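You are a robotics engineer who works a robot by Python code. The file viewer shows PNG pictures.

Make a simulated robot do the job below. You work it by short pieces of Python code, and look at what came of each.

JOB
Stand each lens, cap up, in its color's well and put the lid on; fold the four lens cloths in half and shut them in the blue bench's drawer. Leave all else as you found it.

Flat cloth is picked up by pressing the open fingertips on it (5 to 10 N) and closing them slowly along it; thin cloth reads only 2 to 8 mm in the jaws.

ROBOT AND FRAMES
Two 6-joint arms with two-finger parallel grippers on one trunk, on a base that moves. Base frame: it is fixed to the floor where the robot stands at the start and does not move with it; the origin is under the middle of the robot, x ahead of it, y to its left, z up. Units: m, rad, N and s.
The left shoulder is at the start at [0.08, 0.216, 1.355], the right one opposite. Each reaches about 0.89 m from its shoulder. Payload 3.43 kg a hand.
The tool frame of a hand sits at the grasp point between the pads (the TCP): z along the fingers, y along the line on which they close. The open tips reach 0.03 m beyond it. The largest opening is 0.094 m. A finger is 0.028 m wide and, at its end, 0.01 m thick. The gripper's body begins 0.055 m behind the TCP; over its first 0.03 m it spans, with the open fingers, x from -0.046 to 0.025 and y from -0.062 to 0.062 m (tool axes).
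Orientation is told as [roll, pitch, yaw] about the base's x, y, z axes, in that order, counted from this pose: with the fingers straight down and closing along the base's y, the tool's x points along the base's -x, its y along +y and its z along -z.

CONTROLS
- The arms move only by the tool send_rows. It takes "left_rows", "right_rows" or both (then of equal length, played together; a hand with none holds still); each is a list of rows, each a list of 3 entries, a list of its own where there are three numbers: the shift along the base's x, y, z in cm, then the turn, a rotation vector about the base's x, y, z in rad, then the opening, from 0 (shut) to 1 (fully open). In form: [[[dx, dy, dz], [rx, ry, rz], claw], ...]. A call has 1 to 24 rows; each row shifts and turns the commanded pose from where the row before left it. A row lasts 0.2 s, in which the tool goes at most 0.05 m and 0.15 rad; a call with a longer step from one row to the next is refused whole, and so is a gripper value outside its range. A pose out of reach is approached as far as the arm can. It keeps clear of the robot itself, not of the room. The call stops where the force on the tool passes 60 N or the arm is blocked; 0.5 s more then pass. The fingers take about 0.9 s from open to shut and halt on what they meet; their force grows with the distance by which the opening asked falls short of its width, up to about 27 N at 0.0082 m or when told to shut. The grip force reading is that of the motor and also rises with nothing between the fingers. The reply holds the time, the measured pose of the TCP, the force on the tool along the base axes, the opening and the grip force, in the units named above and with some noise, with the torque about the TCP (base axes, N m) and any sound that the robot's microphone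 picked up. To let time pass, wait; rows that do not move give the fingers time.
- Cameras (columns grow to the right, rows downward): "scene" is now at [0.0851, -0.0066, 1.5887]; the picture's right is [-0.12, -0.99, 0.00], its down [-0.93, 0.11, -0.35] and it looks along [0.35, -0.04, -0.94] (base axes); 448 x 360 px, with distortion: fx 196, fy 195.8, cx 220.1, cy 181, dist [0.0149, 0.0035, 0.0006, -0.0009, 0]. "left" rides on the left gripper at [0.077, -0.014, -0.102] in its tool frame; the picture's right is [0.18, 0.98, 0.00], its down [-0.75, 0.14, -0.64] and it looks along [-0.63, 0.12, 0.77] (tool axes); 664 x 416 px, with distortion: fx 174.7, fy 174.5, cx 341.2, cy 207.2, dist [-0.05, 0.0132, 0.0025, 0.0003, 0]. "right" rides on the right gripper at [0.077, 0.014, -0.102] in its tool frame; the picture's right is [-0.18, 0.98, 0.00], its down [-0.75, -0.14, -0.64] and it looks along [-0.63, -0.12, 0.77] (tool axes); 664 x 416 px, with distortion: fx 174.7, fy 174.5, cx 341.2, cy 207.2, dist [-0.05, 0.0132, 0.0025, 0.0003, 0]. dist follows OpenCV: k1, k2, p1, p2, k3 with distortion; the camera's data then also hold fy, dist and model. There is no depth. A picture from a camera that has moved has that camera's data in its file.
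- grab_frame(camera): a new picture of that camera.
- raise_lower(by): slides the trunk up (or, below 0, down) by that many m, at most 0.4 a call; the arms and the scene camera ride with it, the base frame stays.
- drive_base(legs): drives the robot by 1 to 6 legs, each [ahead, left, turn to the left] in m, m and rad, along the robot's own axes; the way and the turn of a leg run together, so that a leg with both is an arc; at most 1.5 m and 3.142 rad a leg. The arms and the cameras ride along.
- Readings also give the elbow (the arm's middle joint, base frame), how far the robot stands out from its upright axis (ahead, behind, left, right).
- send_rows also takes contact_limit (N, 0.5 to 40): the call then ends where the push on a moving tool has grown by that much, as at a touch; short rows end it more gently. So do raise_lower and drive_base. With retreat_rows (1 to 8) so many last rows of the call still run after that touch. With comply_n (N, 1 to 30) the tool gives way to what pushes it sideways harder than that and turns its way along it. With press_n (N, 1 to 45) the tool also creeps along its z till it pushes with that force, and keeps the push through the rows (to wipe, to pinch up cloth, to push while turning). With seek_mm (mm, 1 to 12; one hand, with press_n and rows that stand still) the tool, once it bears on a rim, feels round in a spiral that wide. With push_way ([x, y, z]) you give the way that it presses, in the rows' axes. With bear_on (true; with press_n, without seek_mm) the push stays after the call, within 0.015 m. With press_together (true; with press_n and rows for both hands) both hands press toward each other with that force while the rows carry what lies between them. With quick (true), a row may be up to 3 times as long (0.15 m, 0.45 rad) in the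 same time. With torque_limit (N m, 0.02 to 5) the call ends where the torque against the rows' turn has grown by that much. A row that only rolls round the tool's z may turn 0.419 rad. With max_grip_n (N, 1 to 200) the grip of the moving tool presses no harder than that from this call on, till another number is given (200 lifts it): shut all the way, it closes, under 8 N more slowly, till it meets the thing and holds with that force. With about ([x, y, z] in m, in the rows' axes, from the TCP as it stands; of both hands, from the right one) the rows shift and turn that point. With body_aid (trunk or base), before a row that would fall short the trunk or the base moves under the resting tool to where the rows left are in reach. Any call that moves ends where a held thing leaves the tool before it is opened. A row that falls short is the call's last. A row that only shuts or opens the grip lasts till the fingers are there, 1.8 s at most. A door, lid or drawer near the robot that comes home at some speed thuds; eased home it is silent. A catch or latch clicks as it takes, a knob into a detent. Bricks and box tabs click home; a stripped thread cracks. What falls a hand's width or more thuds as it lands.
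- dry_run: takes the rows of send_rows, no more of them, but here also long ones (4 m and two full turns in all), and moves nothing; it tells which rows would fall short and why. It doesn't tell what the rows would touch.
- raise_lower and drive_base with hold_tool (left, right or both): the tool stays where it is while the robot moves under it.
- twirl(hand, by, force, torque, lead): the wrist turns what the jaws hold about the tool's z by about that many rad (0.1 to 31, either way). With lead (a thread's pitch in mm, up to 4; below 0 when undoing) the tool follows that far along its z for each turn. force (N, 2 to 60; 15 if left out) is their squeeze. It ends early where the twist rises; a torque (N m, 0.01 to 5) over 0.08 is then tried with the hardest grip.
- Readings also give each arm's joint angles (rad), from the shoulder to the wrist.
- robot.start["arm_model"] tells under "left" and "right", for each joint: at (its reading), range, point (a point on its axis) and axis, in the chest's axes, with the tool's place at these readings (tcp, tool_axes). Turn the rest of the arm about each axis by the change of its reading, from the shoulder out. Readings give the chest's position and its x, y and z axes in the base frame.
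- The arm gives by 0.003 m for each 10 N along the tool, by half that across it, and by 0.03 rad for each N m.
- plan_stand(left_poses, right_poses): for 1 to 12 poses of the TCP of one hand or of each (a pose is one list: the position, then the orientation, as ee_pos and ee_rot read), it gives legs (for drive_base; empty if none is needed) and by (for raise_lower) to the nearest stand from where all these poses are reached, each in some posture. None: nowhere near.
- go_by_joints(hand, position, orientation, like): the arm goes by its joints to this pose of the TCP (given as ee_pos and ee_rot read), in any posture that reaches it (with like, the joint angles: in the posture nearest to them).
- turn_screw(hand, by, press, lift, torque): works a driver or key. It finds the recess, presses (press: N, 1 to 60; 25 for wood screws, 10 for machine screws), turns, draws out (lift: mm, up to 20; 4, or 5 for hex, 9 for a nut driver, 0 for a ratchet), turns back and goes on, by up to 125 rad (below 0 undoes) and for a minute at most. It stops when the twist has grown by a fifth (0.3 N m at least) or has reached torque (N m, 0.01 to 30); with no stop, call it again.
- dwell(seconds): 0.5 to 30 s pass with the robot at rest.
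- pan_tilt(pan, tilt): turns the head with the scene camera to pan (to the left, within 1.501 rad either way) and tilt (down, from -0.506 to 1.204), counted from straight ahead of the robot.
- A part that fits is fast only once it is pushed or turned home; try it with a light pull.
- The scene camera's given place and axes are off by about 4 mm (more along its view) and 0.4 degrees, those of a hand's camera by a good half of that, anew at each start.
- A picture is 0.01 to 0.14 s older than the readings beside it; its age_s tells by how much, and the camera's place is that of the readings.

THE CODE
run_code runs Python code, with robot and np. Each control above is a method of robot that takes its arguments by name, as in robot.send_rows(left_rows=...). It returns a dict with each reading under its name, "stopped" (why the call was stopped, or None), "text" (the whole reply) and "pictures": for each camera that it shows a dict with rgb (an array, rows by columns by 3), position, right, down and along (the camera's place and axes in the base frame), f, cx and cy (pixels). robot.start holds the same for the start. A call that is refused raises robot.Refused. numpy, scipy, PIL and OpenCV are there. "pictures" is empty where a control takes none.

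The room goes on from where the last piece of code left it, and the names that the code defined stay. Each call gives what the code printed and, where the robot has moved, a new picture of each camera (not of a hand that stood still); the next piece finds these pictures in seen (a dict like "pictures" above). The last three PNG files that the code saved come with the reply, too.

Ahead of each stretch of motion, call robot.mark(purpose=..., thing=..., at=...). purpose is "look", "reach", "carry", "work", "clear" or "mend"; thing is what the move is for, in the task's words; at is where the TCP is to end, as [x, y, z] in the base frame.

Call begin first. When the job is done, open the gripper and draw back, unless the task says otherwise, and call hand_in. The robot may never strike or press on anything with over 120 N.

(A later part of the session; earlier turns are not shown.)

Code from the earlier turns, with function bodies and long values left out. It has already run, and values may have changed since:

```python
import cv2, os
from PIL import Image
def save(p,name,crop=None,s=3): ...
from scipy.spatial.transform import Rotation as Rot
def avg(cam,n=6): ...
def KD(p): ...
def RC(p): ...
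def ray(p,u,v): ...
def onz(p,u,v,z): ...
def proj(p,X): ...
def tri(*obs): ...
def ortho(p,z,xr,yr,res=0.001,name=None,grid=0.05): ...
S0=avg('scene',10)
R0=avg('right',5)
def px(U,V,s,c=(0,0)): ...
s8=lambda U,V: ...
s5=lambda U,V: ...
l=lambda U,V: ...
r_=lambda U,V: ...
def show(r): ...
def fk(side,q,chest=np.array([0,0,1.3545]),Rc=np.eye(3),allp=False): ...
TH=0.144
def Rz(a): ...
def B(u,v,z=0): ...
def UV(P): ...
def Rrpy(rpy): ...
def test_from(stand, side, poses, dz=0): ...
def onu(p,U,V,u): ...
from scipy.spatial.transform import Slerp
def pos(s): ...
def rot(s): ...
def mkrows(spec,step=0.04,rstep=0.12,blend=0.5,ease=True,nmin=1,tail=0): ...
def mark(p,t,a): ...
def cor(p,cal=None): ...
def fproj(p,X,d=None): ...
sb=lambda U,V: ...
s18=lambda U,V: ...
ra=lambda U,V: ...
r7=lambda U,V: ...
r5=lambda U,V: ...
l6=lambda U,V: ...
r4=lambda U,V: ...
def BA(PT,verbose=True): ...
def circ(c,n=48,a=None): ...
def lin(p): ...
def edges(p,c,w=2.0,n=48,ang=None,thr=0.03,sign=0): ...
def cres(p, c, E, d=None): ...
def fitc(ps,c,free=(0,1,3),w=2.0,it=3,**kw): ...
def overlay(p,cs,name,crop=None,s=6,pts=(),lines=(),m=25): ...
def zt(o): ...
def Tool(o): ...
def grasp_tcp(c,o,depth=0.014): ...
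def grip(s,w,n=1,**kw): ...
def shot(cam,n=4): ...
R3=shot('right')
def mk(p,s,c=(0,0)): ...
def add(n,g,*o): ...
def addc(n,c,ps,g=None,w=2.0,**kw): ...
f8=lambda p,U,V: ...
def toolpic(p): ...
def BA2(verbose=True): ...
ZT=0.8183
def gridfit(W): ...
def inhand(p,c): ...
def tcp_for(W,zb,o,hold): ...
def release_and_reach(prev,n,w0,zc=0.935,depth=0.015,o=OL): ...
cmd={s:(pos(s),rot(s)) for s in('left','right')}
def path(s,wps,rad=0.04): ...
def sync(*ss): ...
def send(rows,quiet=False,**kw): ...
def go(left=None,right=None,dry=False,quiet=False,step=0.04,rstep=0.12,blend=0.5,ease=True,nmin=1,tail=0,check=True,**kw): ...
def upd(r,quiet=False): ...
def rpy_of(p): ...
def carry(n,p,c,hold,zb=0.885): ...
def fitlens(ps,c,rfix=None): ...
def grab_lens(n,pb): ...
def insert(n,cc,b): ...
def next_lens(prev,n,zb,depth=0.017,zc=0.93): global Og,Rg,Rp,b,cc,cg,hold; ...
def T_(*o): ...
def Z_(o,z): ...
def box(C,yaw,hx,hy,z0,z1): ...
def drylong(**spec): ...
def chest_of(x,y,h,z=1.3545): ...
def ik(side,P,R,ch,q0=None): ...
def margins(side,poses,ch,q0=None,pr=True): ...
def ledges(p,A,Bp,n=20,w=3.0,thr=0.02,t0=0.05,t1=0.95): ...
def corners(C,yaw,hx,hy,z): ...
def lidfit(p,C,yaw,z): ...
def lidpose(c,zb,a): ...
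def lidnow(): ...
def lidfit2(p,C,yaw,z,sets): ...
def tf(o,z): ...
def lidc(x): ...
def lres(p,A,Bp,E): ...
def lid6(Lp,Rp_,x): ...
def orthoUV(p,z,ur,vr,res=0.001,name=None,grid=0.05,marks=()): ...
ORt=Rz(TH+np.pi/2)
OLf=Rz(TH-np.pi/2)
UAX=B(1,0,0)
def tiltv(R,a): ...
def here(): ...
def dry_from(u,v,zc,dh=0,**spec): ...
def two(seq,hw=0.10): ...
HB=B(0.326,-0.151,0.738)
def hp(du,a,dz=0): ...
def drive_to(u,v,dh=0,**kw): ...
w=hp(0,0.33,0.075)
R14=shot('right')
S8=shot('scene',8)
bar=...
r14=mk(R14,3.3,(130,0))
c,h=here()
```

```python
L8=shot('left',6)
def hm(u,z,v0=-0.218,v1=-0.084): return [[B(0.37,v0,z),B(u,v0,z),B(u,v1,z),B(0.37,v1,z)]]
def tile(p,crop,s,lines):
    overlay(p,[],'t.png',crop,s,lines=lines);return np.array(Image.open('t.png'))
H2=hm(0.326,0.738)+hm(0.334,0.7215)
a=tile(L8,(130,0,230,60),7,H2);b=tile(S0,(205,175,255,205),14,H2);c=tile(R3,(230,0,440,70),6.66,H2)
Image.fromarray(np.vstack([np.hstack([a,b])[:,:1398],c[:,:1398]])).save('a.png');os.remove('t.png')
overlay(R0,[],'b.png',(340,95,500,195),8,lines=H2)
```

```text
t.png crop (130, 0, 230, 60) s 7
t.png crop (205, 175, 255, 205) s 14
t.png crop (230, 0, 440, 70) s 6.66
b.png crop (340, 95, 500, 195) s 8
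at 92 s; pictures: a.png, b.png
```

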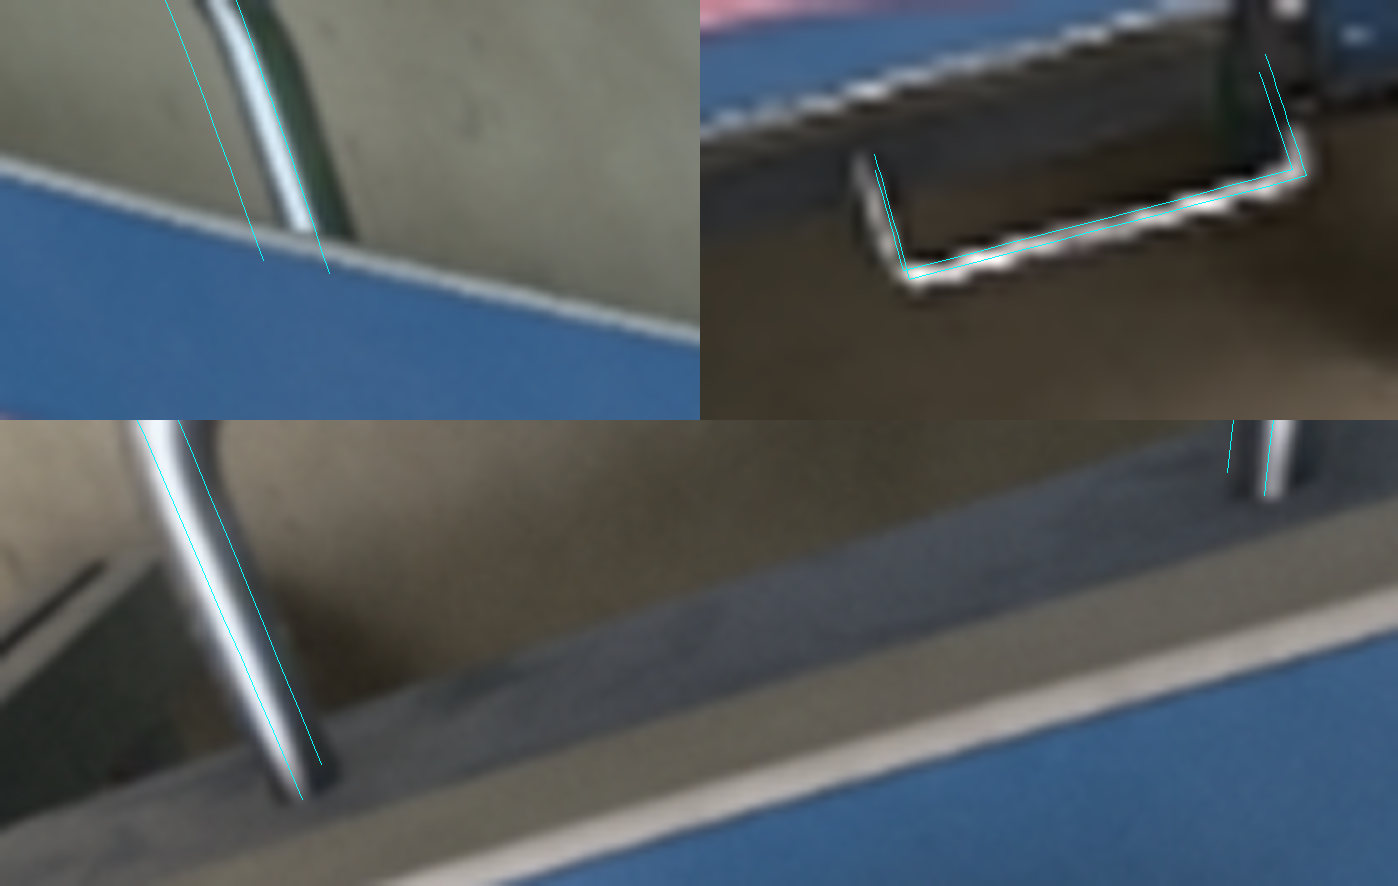

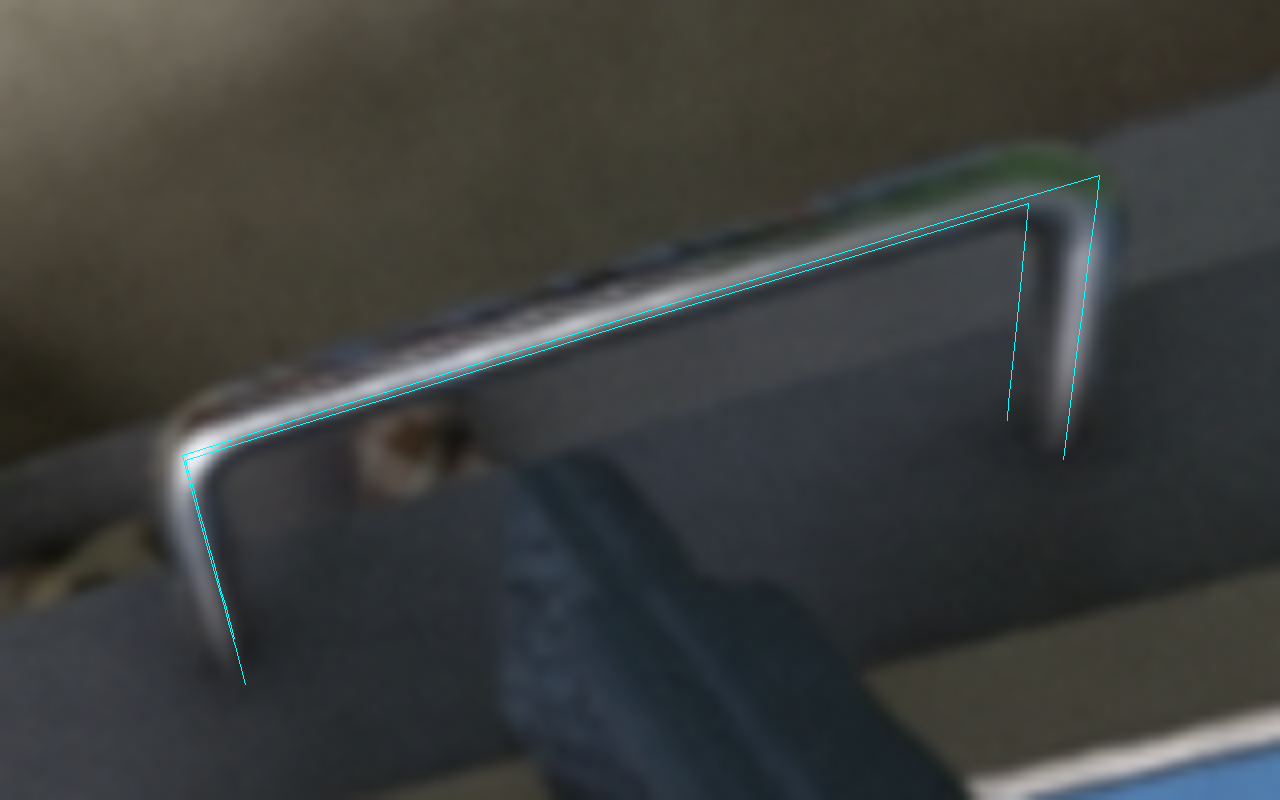

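```python
HB=B(0.326,-0.151,0.7365)
g,Rg_=hp(0,0.33)
mark('reach','drawer',g)
r=go(right=[(g-0.04*zt(Rg_),Rg_,0.034),(g,Rg_,0.032)],step=0.018)
if abs(np.array(r['right_ft_force'])).max()<6:
    grip('right',0,n=2)
    R15=shot('right');save(R15,'a.png',(230,0,460,250),4)
```

```text
t 93.6 stopped: None
   left [0.4088 0.2258 0.9542] uv [0.437  0.1648] rot [0.0, 0.0, 0.145] F [-0.5, -1.7, 0.8] w 0.094 g 0.0
   right [ 0.3396 -0.1041  0.7528] uv [ 0.3211 -0.1518] rot [-0.33, 0.003, 1.714] F [-0.4, -1.4, -3.3] w 0.0339 g 0.1
t 94.6 stopped: None
   left [0.4088 0.2258 0.9543] uv [0.437  0.1648] rot [0.0, 0.0, 0.145] F [-0.4, -1.7, 0.9] w 0.094 g 0.2
   right [ 0.3397 -0.1041  0.7526] uv [ 0.3212 -0.1518] rot [-0.33, 0.004, 1.719] F [-0.8, -1.6, -3.9] w 0.0117 g 27.3
at 95 s; pictures: scene, right, a.png
```

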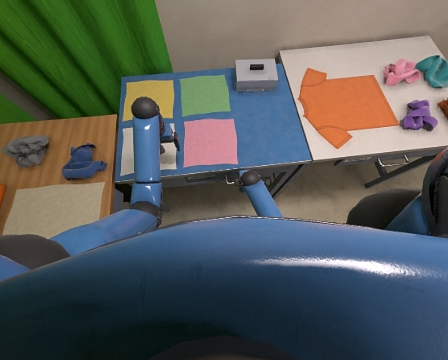

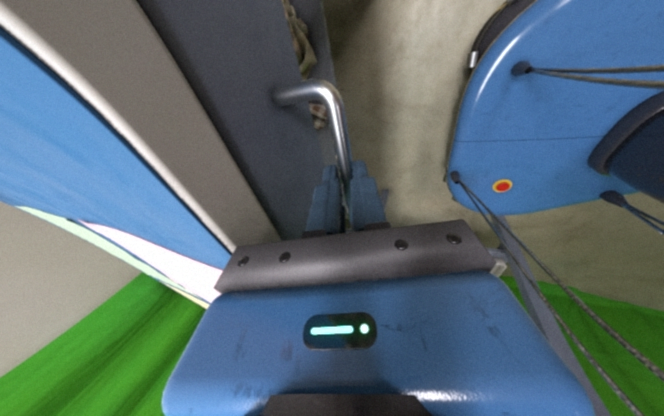

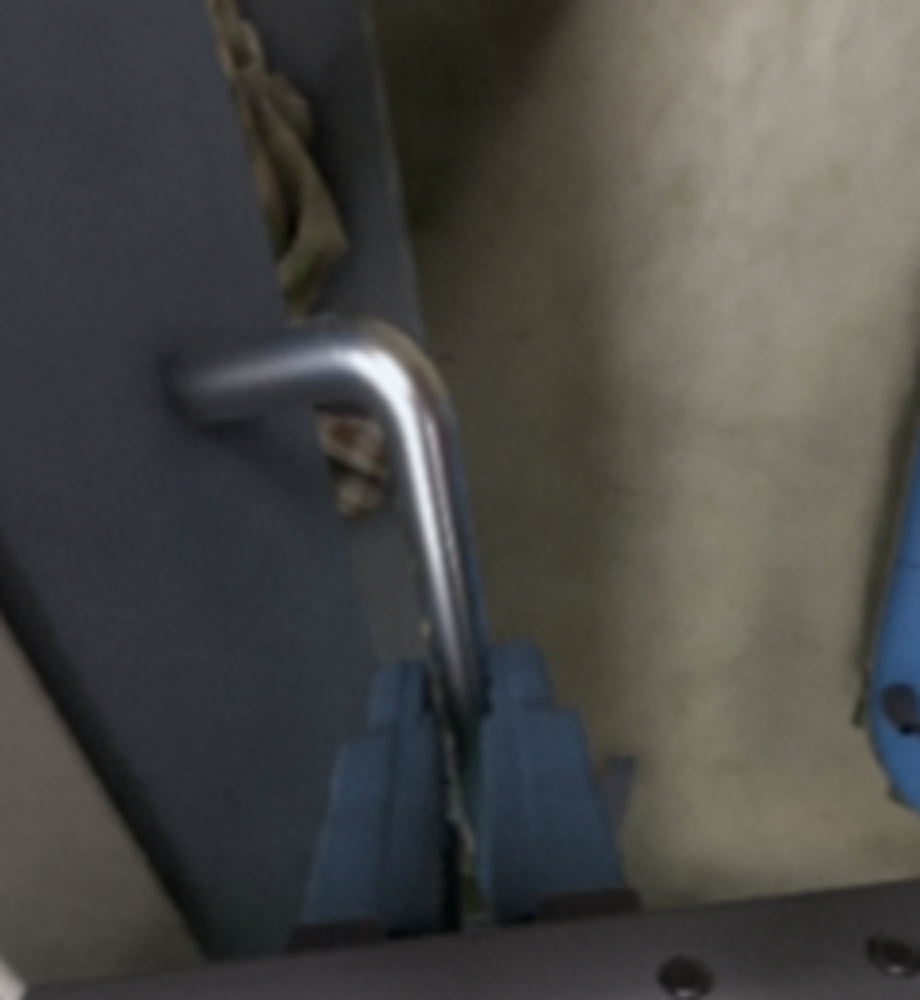

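```python
mark('work','drawer',hp(0.25,0.08)[0])
r=go(right=[hp(0.06,0.33),hp(0.14,0.24),hp(0.25,0.08)],step=0.017,tail=1)
S9=shot('scene',8);R16=shot('right');L9=shot('left')
save(S9,'a.png',(140,130,340,230),7)
```

```text
t 98.2 stopped: None
   left [0.4095 0.2257 0.9537] uv [0.4377 0.1646] rot [0.0, 0.002, 0.145] F [-0.4, -0.7, 1.2] w 0.094 g 0.1
   right [ 0.1003 -0.1383  0.755 ] uv [ 0.0794 -0.1513] rot [-0.098, 0.009, 1.719] F [8.7, -2.2, 2.3] w 0.0117 g 26.8
at 98 s; pictures: scene, right, a.png
```

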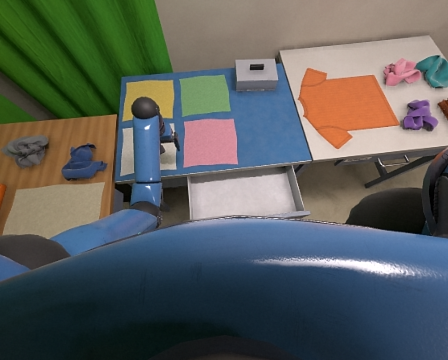

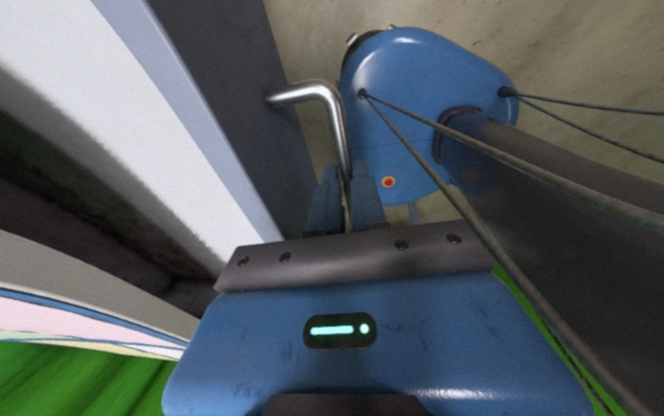

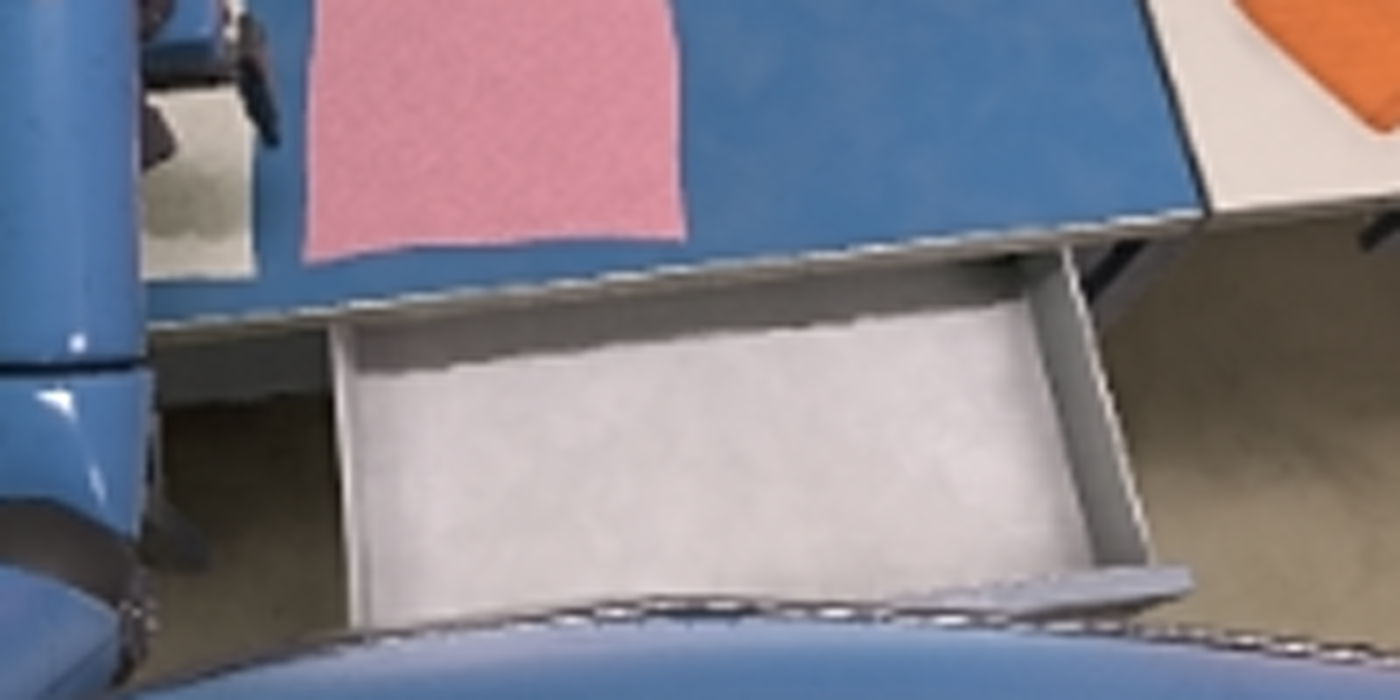

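```python
s9=mk(S9,7,(140,130))
def onplane(o,axis,val):
    p,u,v=o;oo,d=ray(cor(p),u,v);oo=UV(oo);d=UV(d);return oo+d*(val-oo[axis])/d[axis]
for z in(0.76,0.775,0.79):
    print(z,'Lwall outer',UV(Z_(s9(331,330),z)),UV(Z_(s9(348,620),z)),'Rwall top',UV(Z_(s9(1066,250),z)),UV(Z_(s9(1152,562),z)),'panel',UV(Z_(s9(1189,568),z)),UV(Z_(s9(1196,590),z)))
for z in(0.68,0.69,0.70,0.71):
    print(z,'floor R',UV(Z_(s9(1093,565),z)),UV(Z_(s9(1027,300),z)),'floor L',UV(Z_(s9(372,620),z)),UV(Z_(s9(355,375),z)))
save(R16,'a.png',(0,0,400,370),3.5)
save(L9,'b.png',(0,0,400,130),3.8)
r16=mk(R16,1)
for u in(0.119,0.121):print('panel top outer',onplane(r16(200,104),0,u),'bottom',onplane(r16(278,60),0,u),'root',onplane(r16(270,99),0,u))
```

```text
0.76 Lwall outer [0.372  0.1072 0.76  ] [0.1725 0.1085 0.76  ] Rwall top [ 0.3711 -0.4084  0.76  ] [ 0.1481 -0.4088  0.76  ] panel [ 0.1416 -0.4313  0.76  ] [ 0.1272 -0.4317  0.76  ]
0.775 Lwall outer [0.3658 0.1052 0.775 ] [0.1697 0.1065 0.775 ] Rwall top [ 0.3649 -0.4015  0.775 ] [ 0.1458 -0.4019  0.775 ] panel [ 0.1393 -0.424   0.775 ] [ 0.1252 -0.4245  0.775 ]
0.79 Lwall outer [0.3596 0.1032 0.79  ] [0.167  0.1045 0.79  ] Rwall top [ 0.3587 -0.3947  0.79  ] [ 0.1434 -0.395   0.79  ] panel [ 0.137  -0.4168  0.79  ] [ 0.1232 -0.4172  0.79  ]
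0.68 floor R [ 0.1635 -0.4037  0.68  ] [ 0.367  -0.4056  0.68  ] floor L [0.1854 0.1026 0.68  ] [0.3671 0.1023 0.68  ]
0.69 floor R [ 0.1619 -0.3996  0.69  ] [ 0.3632 -0.4014  0.69  ] floor L [0.1835 0.1015 0.69  ] [0.3634 0.1011 0.69  ]
0.7 floor R [ 0.1603 -0.3954  0.7   ] [ 0.3595 -0.3973  0.7   ] floor L [0.1817 0.1003 0.7   ] [0.3597 0.1    0.7   ]
0.71 floor R [ 0.1587 -0.3913  0.71  ] [ 0.3557 -0.3931  0.71  ] floor L [0.1799 0.0992 0.71  ] [0.3559 0.0988 0.71  ]
panel top outer [ 0.119  -0.2275  0.7919] bottom [ 0.119  -0.2411  0.7042] root [ 0.119  -0.221   0.7374]
panel top outer [ 0.121  -0.2275  0.7897] bottom [ 0.121  -0.2416  0.699 ] root [ 0.121  -0.2208  0.7333]
at 98 s; pictures: a.png, b.png
```

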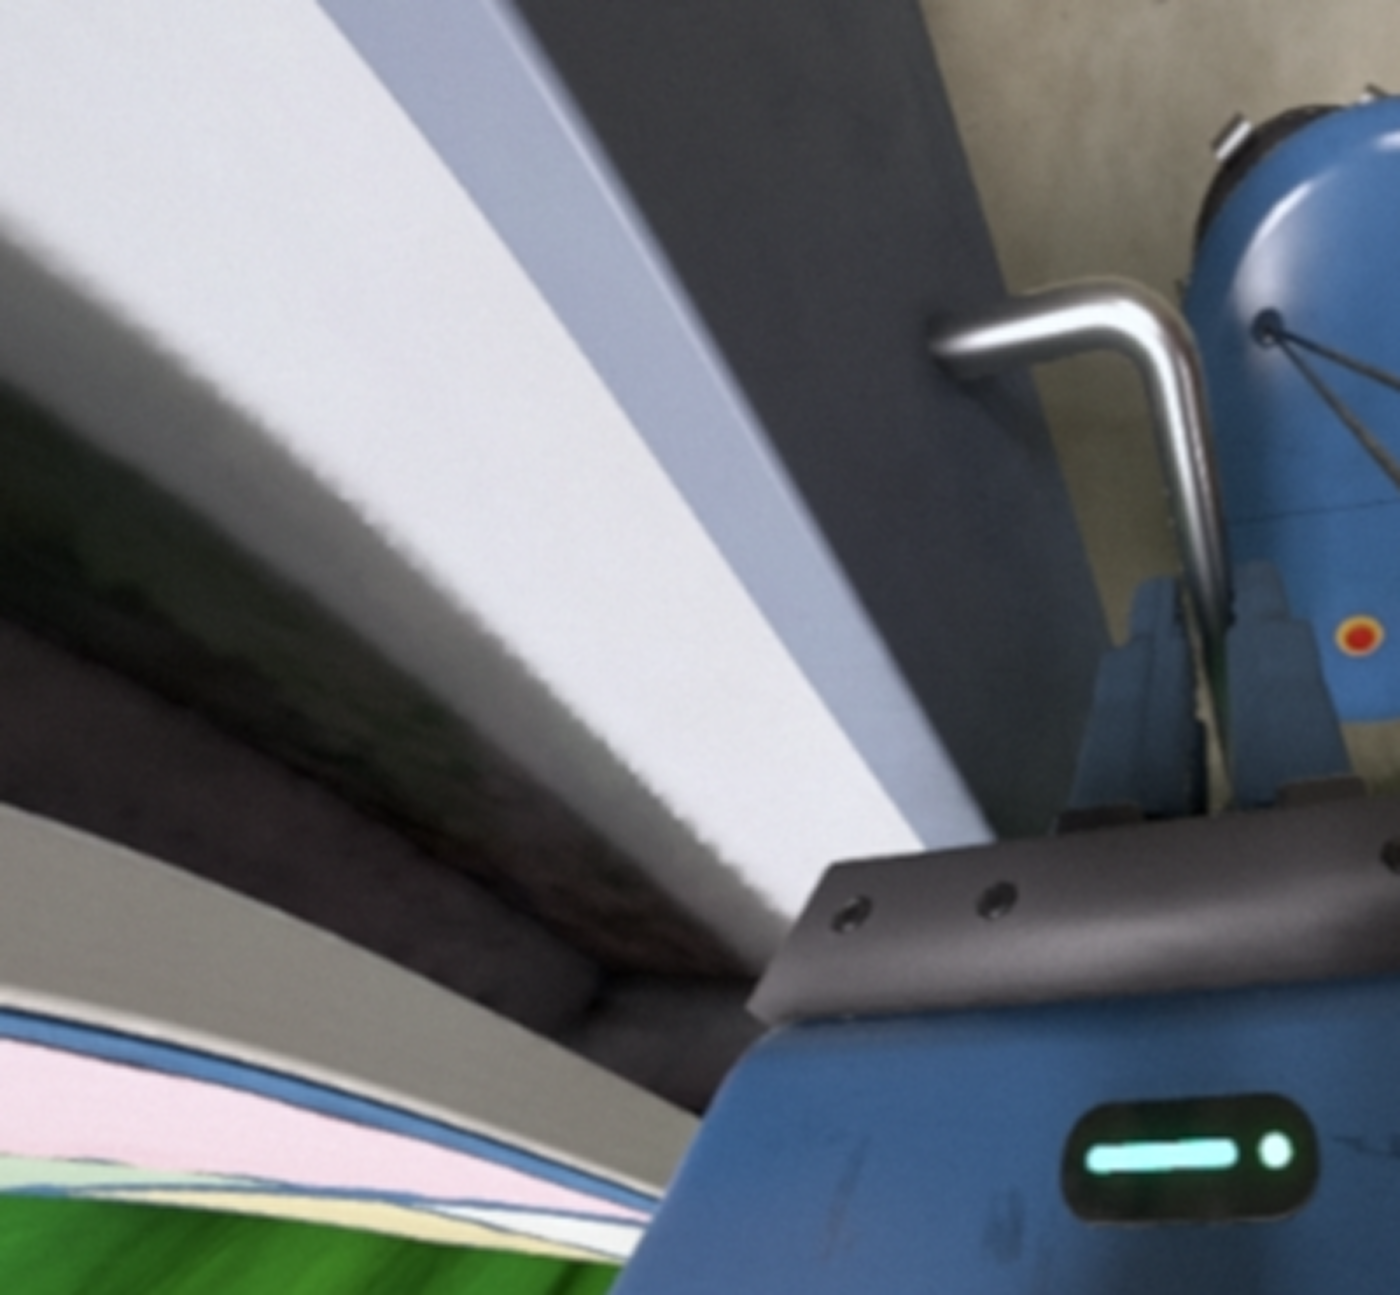

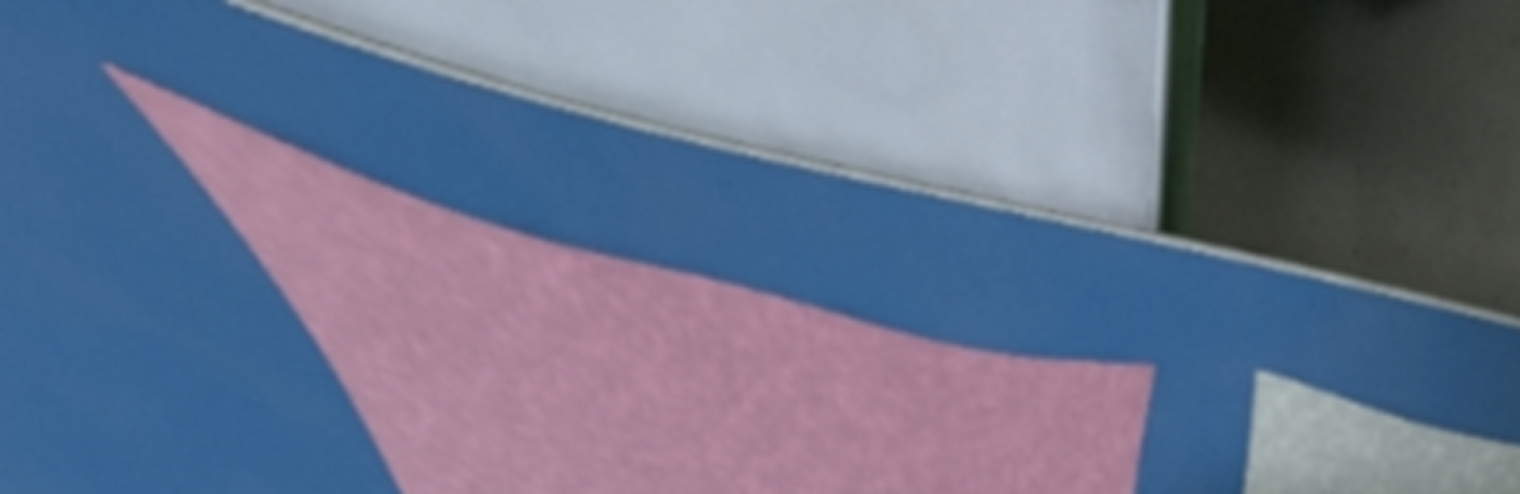

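```python
l9=mk(L9,3.8);r16=mk(R16,3.5)
for v in(0.105,0.107,0.109): print(v,'top',onplane(l9(1168,60),1,v),'bottom',onplane(l9(1200,60),1,v))
for v in(0.098,0.1,0.102): print('back-left floor corner',onplane(r16(600,972),1,v))
# shadow edge on the floor is seen by both scene and right camera
for z in(0.68,0.69,0.70,0.71):
    print(z,'shadow u: scene',UV(Z_(s9(700,338),z))[:2],UV(Z_(s9(450,366),z))[:2],'right',UV(Z_(r16(400,535),z))[:2],UV(Z_(r16(700,840),z))[:2])
print('panel inner',UV(Z_(r16(600,375),0.788)),'outer',UV(Z_(r16(715,365),0.788)))
```

```text
0.105 top [0.321  0.105  0.7682] bottom [0.3086 0.105  0.6932]
0.107 top [0.3227 0.107  0.7806] bottom [0.3108 0.107  0.7089]
0.109 top [0.3244 0.109  0.7931] bottom [0.313  0.109  0.7246]
back-left floor corner [0.5818 0.098  0.6895]
back-left floor corner [0.585  0.1    0.6884]
back-left floor corner [0.5882 0.102  0.6874]
0.68 shadow u: scene [ 0.3658 -0.1556] [0.3658 0.0319] right [ 0.3786 -0.2015] [ 0.3871 -0.0299]
0.69 shadow u: scene [ 0.3621 -0.1541] [0.3621 0.0315] right [ 0.3606 -0.203 ] [ 0.3686 -0.0411]
0.7 shadow u: scene [ 0.3584 -0.1525] [0.3584 0.0311] right [ 0.3425 -0.2045] [ 0.3501 -0.0522]
0.71 shadow u: scene [ 0.3547 -0.151 ] [0.3547 0.0307] right [ 0.3245 -0.2059] [ 0.3316 -0.0634]
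panel inner [ 0.1357 -0.229   0.788 ] outer [ 0.1209 -0.2272  0.788 ]
at 98 s; pictures: none, as the robot has not moved
```

```python
mark('work','drawer',hp(0.28,0.02)[0])
go(right=[hp(0.281,0.02)],step=0.012,quiet=True)
mark('clear','drawer',hp(0.28,0.02,0.1)[0])
grip('right',0.03)
S10=shot('scene',8)
def mask_col(raw,n):
    h=cv2.cvtColor(raw,cv2.COLOR_RGB2HSV).astype(int);H,S,V=h[...,0],h[...,1],h[...,2]
    m={'pink':((H>160)|(H<3))&(S>45)&(V>90),'green':(H>38)&(H<70)&(S>45)&(V>90),'yellow':(H>19)&(H<32)&(S>90)&(V>100),'white':(S<45)&(V>110)}[n]
    return m.astype(np.uint8)
def clothfit(p,n,ur,vr,z=0.82):
    raw=orthoUV(p,z,ur,vr);m=cv2.morphologyEx(mask_col(raw,n),cv2.MORPH_OPEN,np.ones((5,5),np.uint8))
    cn=max(cv2.findContours(m,cv2.RETR_EXTERNAL,cv2.CHAIN_APPROX_NONE)[0],key=cv2.contourArea)[:,0]
    Q=np.stack([ur[1]-cn[:,1]*0.001,vr[1]-cn[:,0]*0.001],-1)
    cs={k:Q[(Q@d).argmax()] for k,d in(('NL',(-1,1)),('NR',(-1,-1)),('FR',(1,-1)),('FL',(1,1)))}
    print(n,{k:np.round(v,3).tolist() for k,v in cs.items()},'area %.4f'%(cv2.contourArea(cn)*1e-6));return cs,Q
cs,Q=clothfit(S10,'pink',(0.365,0.67),(-0.2,0.135))
def midpts(Q,cs,inset=0.025):
    ml=(cs['NL']+cs['FL'])/2;mr=(cs['NR']+cs['FR'])/2;d=(ml-mr)/np.linalg.norm(ml-mr);n=np.array([d[1],-d[0]]);c=(ml+mr)/2
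    a=(Q-c)@d;b=(Q-c)@n;hl=a[abs(b)<0.02].max();hr=a[abs(b)<0.02].min();out=[]
    for t in(hl-inset,hr+inset):
        s=abs(a-t)<0.006;m=(b[s].max()+b[s].min())/2;out.append(c+d*t+n*m);print('  length',b[s].max()-b[s].min())
    return out[0],out[1],np.arctan2(n[1],n[0])
pl,pr,ang=midpts(Q,cs);print(pl,pr,ang)
```

```text
t 101.0 stopped: None
   left [0.4088 0.2257 0.9543] uv [0.437  0.1647] rot [0.0, 0.0, 0.145] F [-0.3, -0.8, 1.3] w 0.094 g 0.0
   right [ 0.071  -0.1429  0.755 ] uv [ 0.0498 -0.1516] rot [-0.033, 0.005, 1.723] F [0.6, -1.3, -0.9] w 0.0296 g 0.0
pink {'NL': [0.403, 0.11], 'NR': [0.388, -0.131], 'FR': [0.63, -0.146], 'FL': [0.641, 0.093]} area 0.0598
  length 0.24394239523156627
  length 0.2456690307551899
[0.5225 0.0774] [ 0.5107 -0.1234] -0.05411378422907831
at 101 s; pictures: scene, right
```

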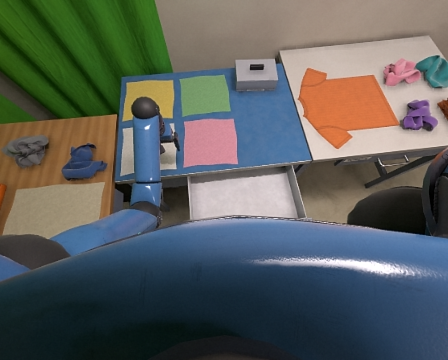

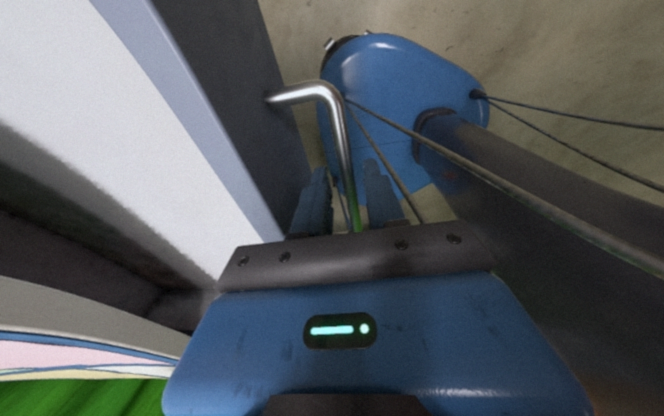

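```python
ZP=0.8505
def pinch_poses(pl,pr,z):
    d=pl-pr;a=np.arctan2(-d[0],d[1])
    return (B(pl[0],pl[1],z),Rz(a)@OLf),(B(pr[0],pr[1],z),Rz(a)@ORt)
pl,pr,ang=midpts(Q,cs,0.028)
(PL,RL),(PR,RR)=pinch_poses(pl,pr,ZP+0.006)
Pl0,Rl0_=cmd['left'];sl=Slerp([0,1],Rot.from_matrix([Rl0_,RL]));W0=0.054
lw=[(Pl0+(PL-Pl0)*[.15,.15,0.1],sl(0.2).as_matrix(),0.08),(Pl0+(PL-Pl0)*[.4,.4,0.3],sl(0.45).as_matrix(),0.07),(PL+[0,0,0.035],RL,W0),(PL,RL,W0)]
rw=[(B(0.06,-0.152,0.85),ORt,0.03),(B(0.2,-0.145,0.885),ORt,0.045),(PR+[0,0,0.035],RR,W0),(PR,RR,W0)]
mark('reach','pink cloth',PR)
go(left=lw,right=rw,step=0.04,blend=0.4)
Lp=shot('left');Rq=shot('right')
orthoUV(Lp,0.82,(0.35,0.7),(-0.2,0.17),0.0005,'a.png',marks=[pl,pr]);orthoUV(Rq,0.82,(0.35,0.7),(-0.2,0.17),0.0005,'b.png',marks=[pl,pr]);
```

```text
length 0.24394239523156627
  length 0.24550676862164456
t 104.9 stopped: None
   left [0.5069 0.1483 0.8558] uv [0.5229 0.074 ] rot [-0.002, 0.0, -1.484] F [1.3, 0.5, 0.2] w 0.0538 g 0.2
   right [ 0.5233 -0.0454  0.8565] uv [ 0.5114 -0.12  ] rot [0.0, 0.003, 1.653] F [0.7, -0.3, -0.4] w 0.0538 g 0.1
at 105 s; pictures: scene, right, left, a.png, b.png
```

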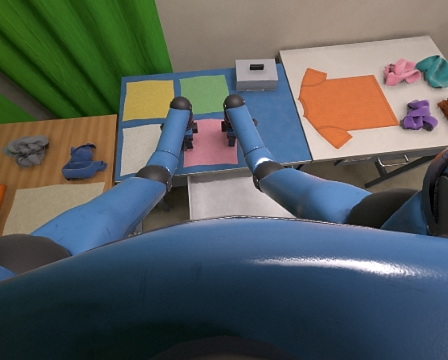

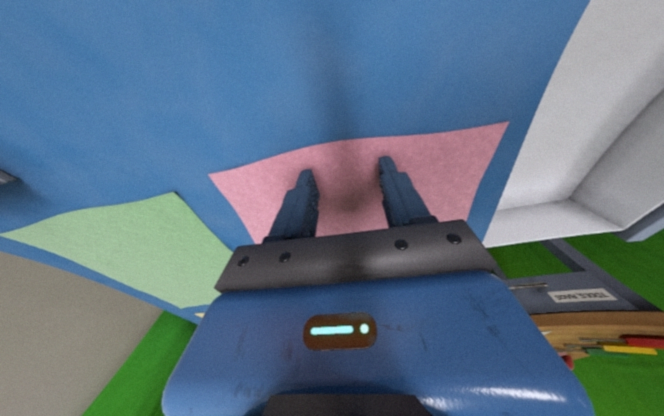

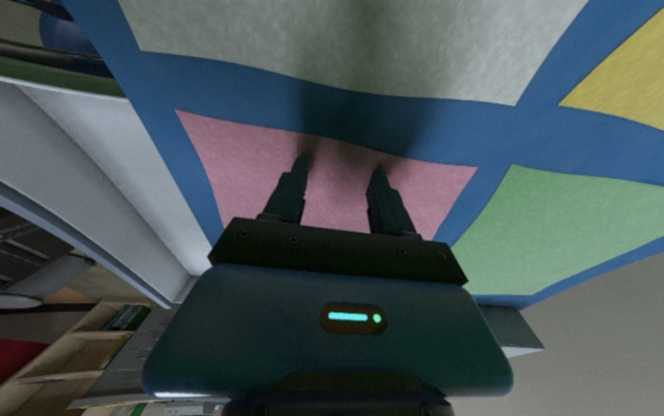

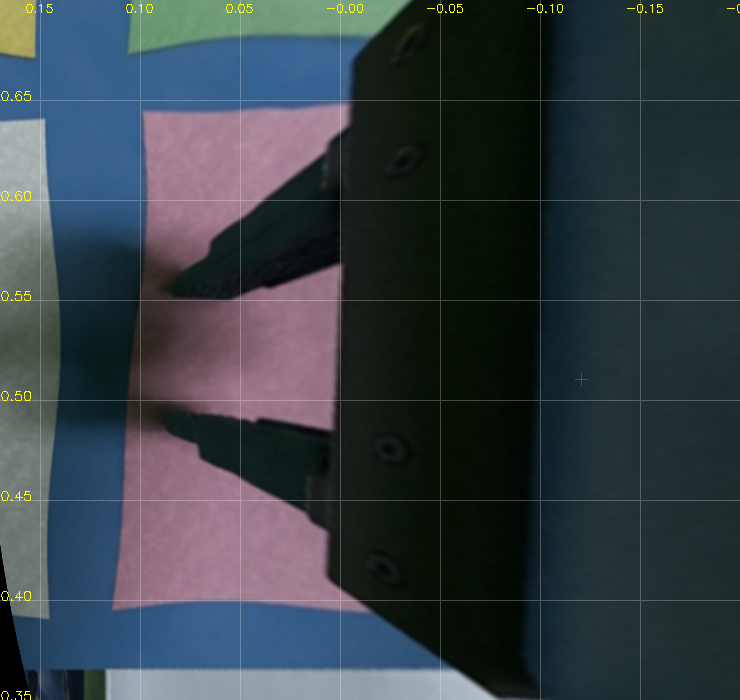

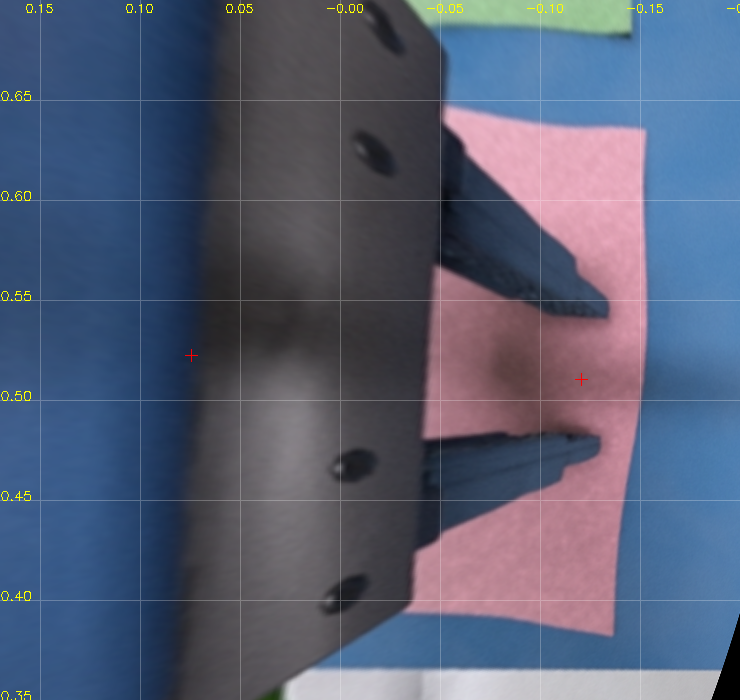

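```python
c0=W0/0.094
mark('work','pink cloth',PR-[0,0,0.006])
rows=[[[0,0,-0.25],[0,0,0],c0]]*2+[[[0,0,0],[0,0,0],c0]]*2
r=send(dict(left_rows=rows,right_rows=rows),press_n=7)
if min(r['left_ft_force'][2],r['right_ft_force'][2])>4:
    rows=[[[0,0,0],[0,0,0],float(c)] for c in np.linspace(c0,0,10)[1:]]+[[[0,0,0],[0,0,0],0]]*2
    r=send(dict(left_rows=rows,right_rows=rows),press_n=7)
    Lp=shot('left');Rq=shot('right');save(np.hstack([Lp['rgb'][60:260,150:520],Rq['rgb'][60:260,170:540]]),'a.png',None,2.1)
    save(shot('scene'),'b.png',(160,90,270,180),9)
```

```text
t 106.0 stopped: None
   left [0.5075 0.1484 0.8512] uv [0.5235 0.074 ] rot [0.0, 0.002, -1.484] F [-0.5, 0.7, 9.1] w 0.0538 g 0.0
   right [ 0.5238 -0.0454  0.8513] uv [ 0.5119 -0.1201] rot [-0.002, 0.005, 1.653] F [1.5, -1.7, 8.4] w 0.0538 g 0.1
t 108.9 stopped: None
   left [0.5069 0.1479 0.8512] uv [0.5229 0.0736] rot [0.004, 0.004, -1.484] F [0.8, -0.3, 6.6] w 0.002 g 25.4
   right [ 0.5233 -0.0449  0.8513] uv [ 0.5114 -0.1195] rot [-0.002, 0.003, 1.651] F [-1.6, -2.3, 6.5] w 0.002 g 27.2
at 109 s; pictures: scene, right, left, a.png, b.png
```

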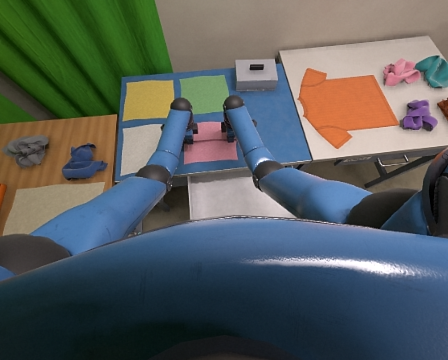

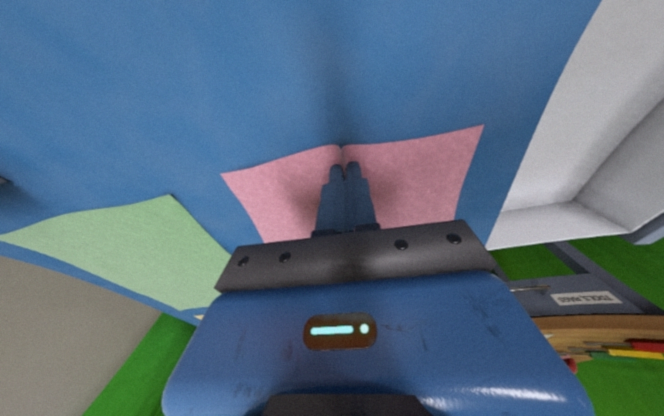

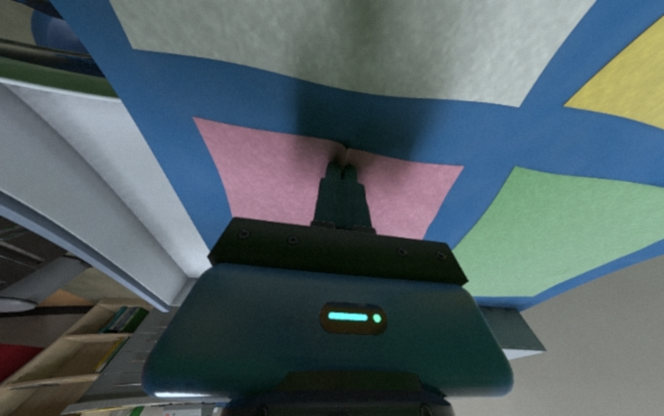

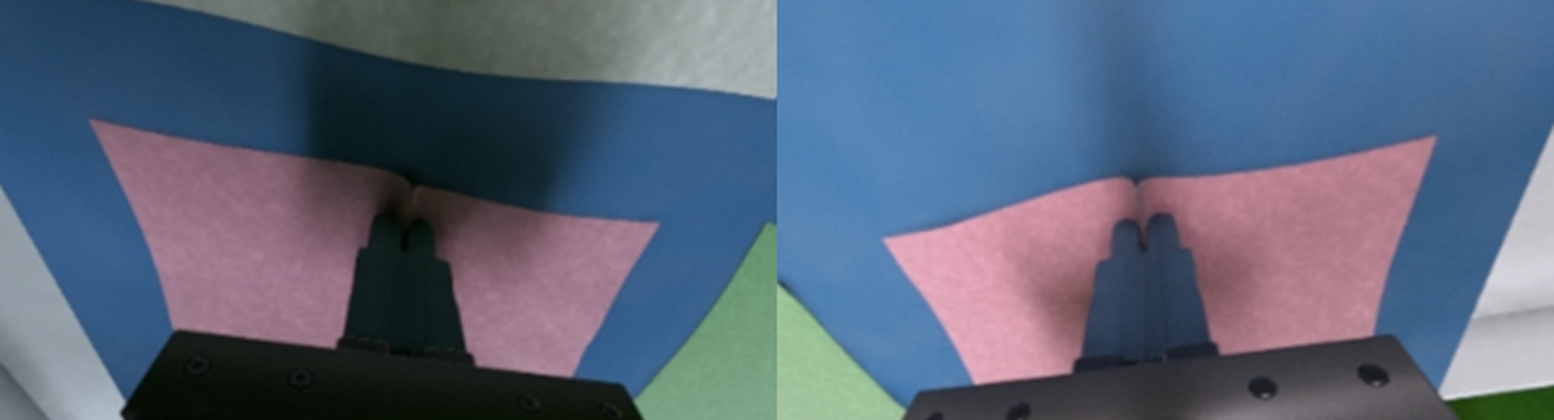

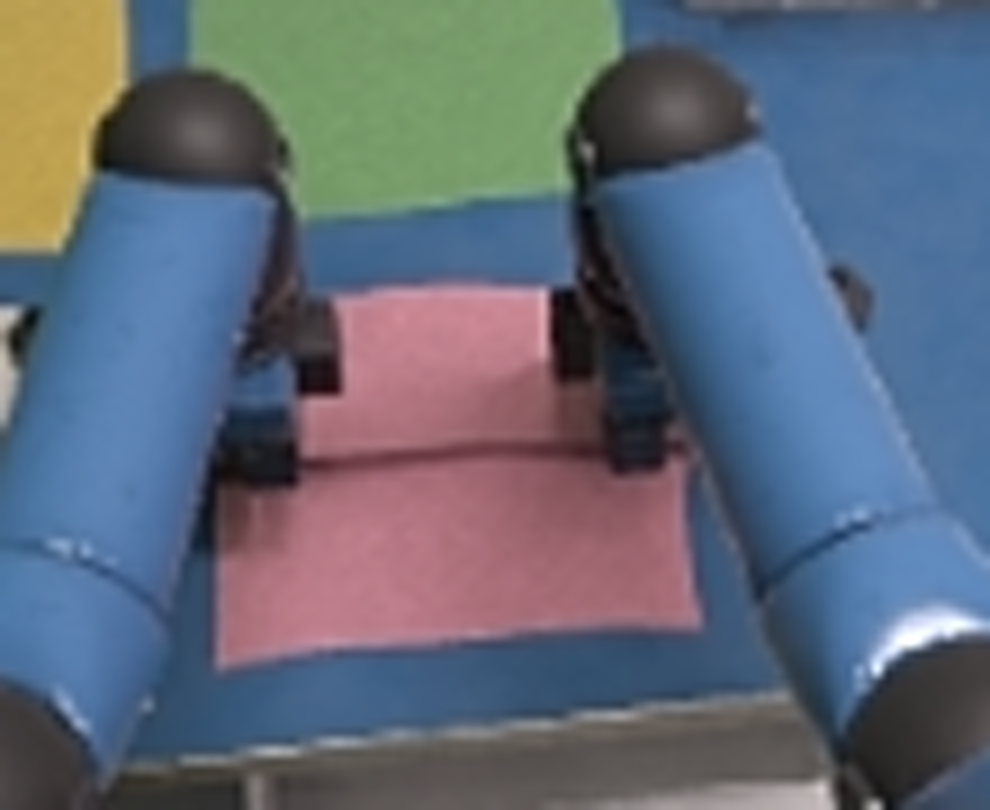

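```python
def tips(s): return pos(s)+0.031*zt(rot(s))
def crease_now():
    a,b=UV(tips('left')),UV(tips('right'));d=a-b;return (a+b)/2,np.linalg.norm(d[:2]),np.arctan2(-d[0],d[1])
def crease(seq,sep,w=None):
    Lw=[];Rw=[]
    for it in seq:
        u,v,z,t,a=it[:5];ww=it[5] if len(it)>5 else w
        d=Rz(TH+a)@[0,sep/2,0];C=B(u,v,z)
        for out,R0_,sg in((Lw,OLf,1),(Rw,ORt,-1)):
            R=Rz(a)@tiltv(R0_,t);out.append((C+sg*d-0.031*zt(R),R,ww))
    return dict(left=Lw,right=Rw)
C,sep,a0=crease_now();print(C,sep,a0)
VL=-0.030
seq=[(C[0],C[1],0.87,0.04,a0),(C[0]-0.015,C[1],0.935,0.17,a0*0.7),(0.42,VL,0.937,0.25,0),(0.335,VL,0.925,0.25,0),(0.335,VL,0.812,0.18,0)]
mark('work','pink cloth',B(0.335,VL-sep/2,0.84))
r=go(**crease(seq,sep),step=0.024,blend=0.6,tail=2)
Lp=shot('left');Rq=shot('right');save(np.hstack([Lp['rgb'][0:260,190:500],Rq['rgb'][0:260,190:500]]),'a.png',None,2.5)
save(shot('scene'),'b.png',(150,110,280,220),8)
```

```text
[ 0.5173 -0.0229  0.8203] 0.19371378920961638 -0.05946308589019944
t 113.0 stopped: None
   left [0.3165 0.1139 0.8388] uv [0.3296 0.0673] rot [0.175, -0.002, -1.431] F [-0.6, -1.3, 1.1] w 0.002 g 24.9
   right [ 0.3444 -0.0782  0.8383] uv [ 0.3296 -0.1268] rot [-0.176, 0.0, 1.719] F [1.7, 1.0, -0.8] w 0.002 g 27.0
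at 115 s; pictures: scene, right, left, a.png, b.png
```

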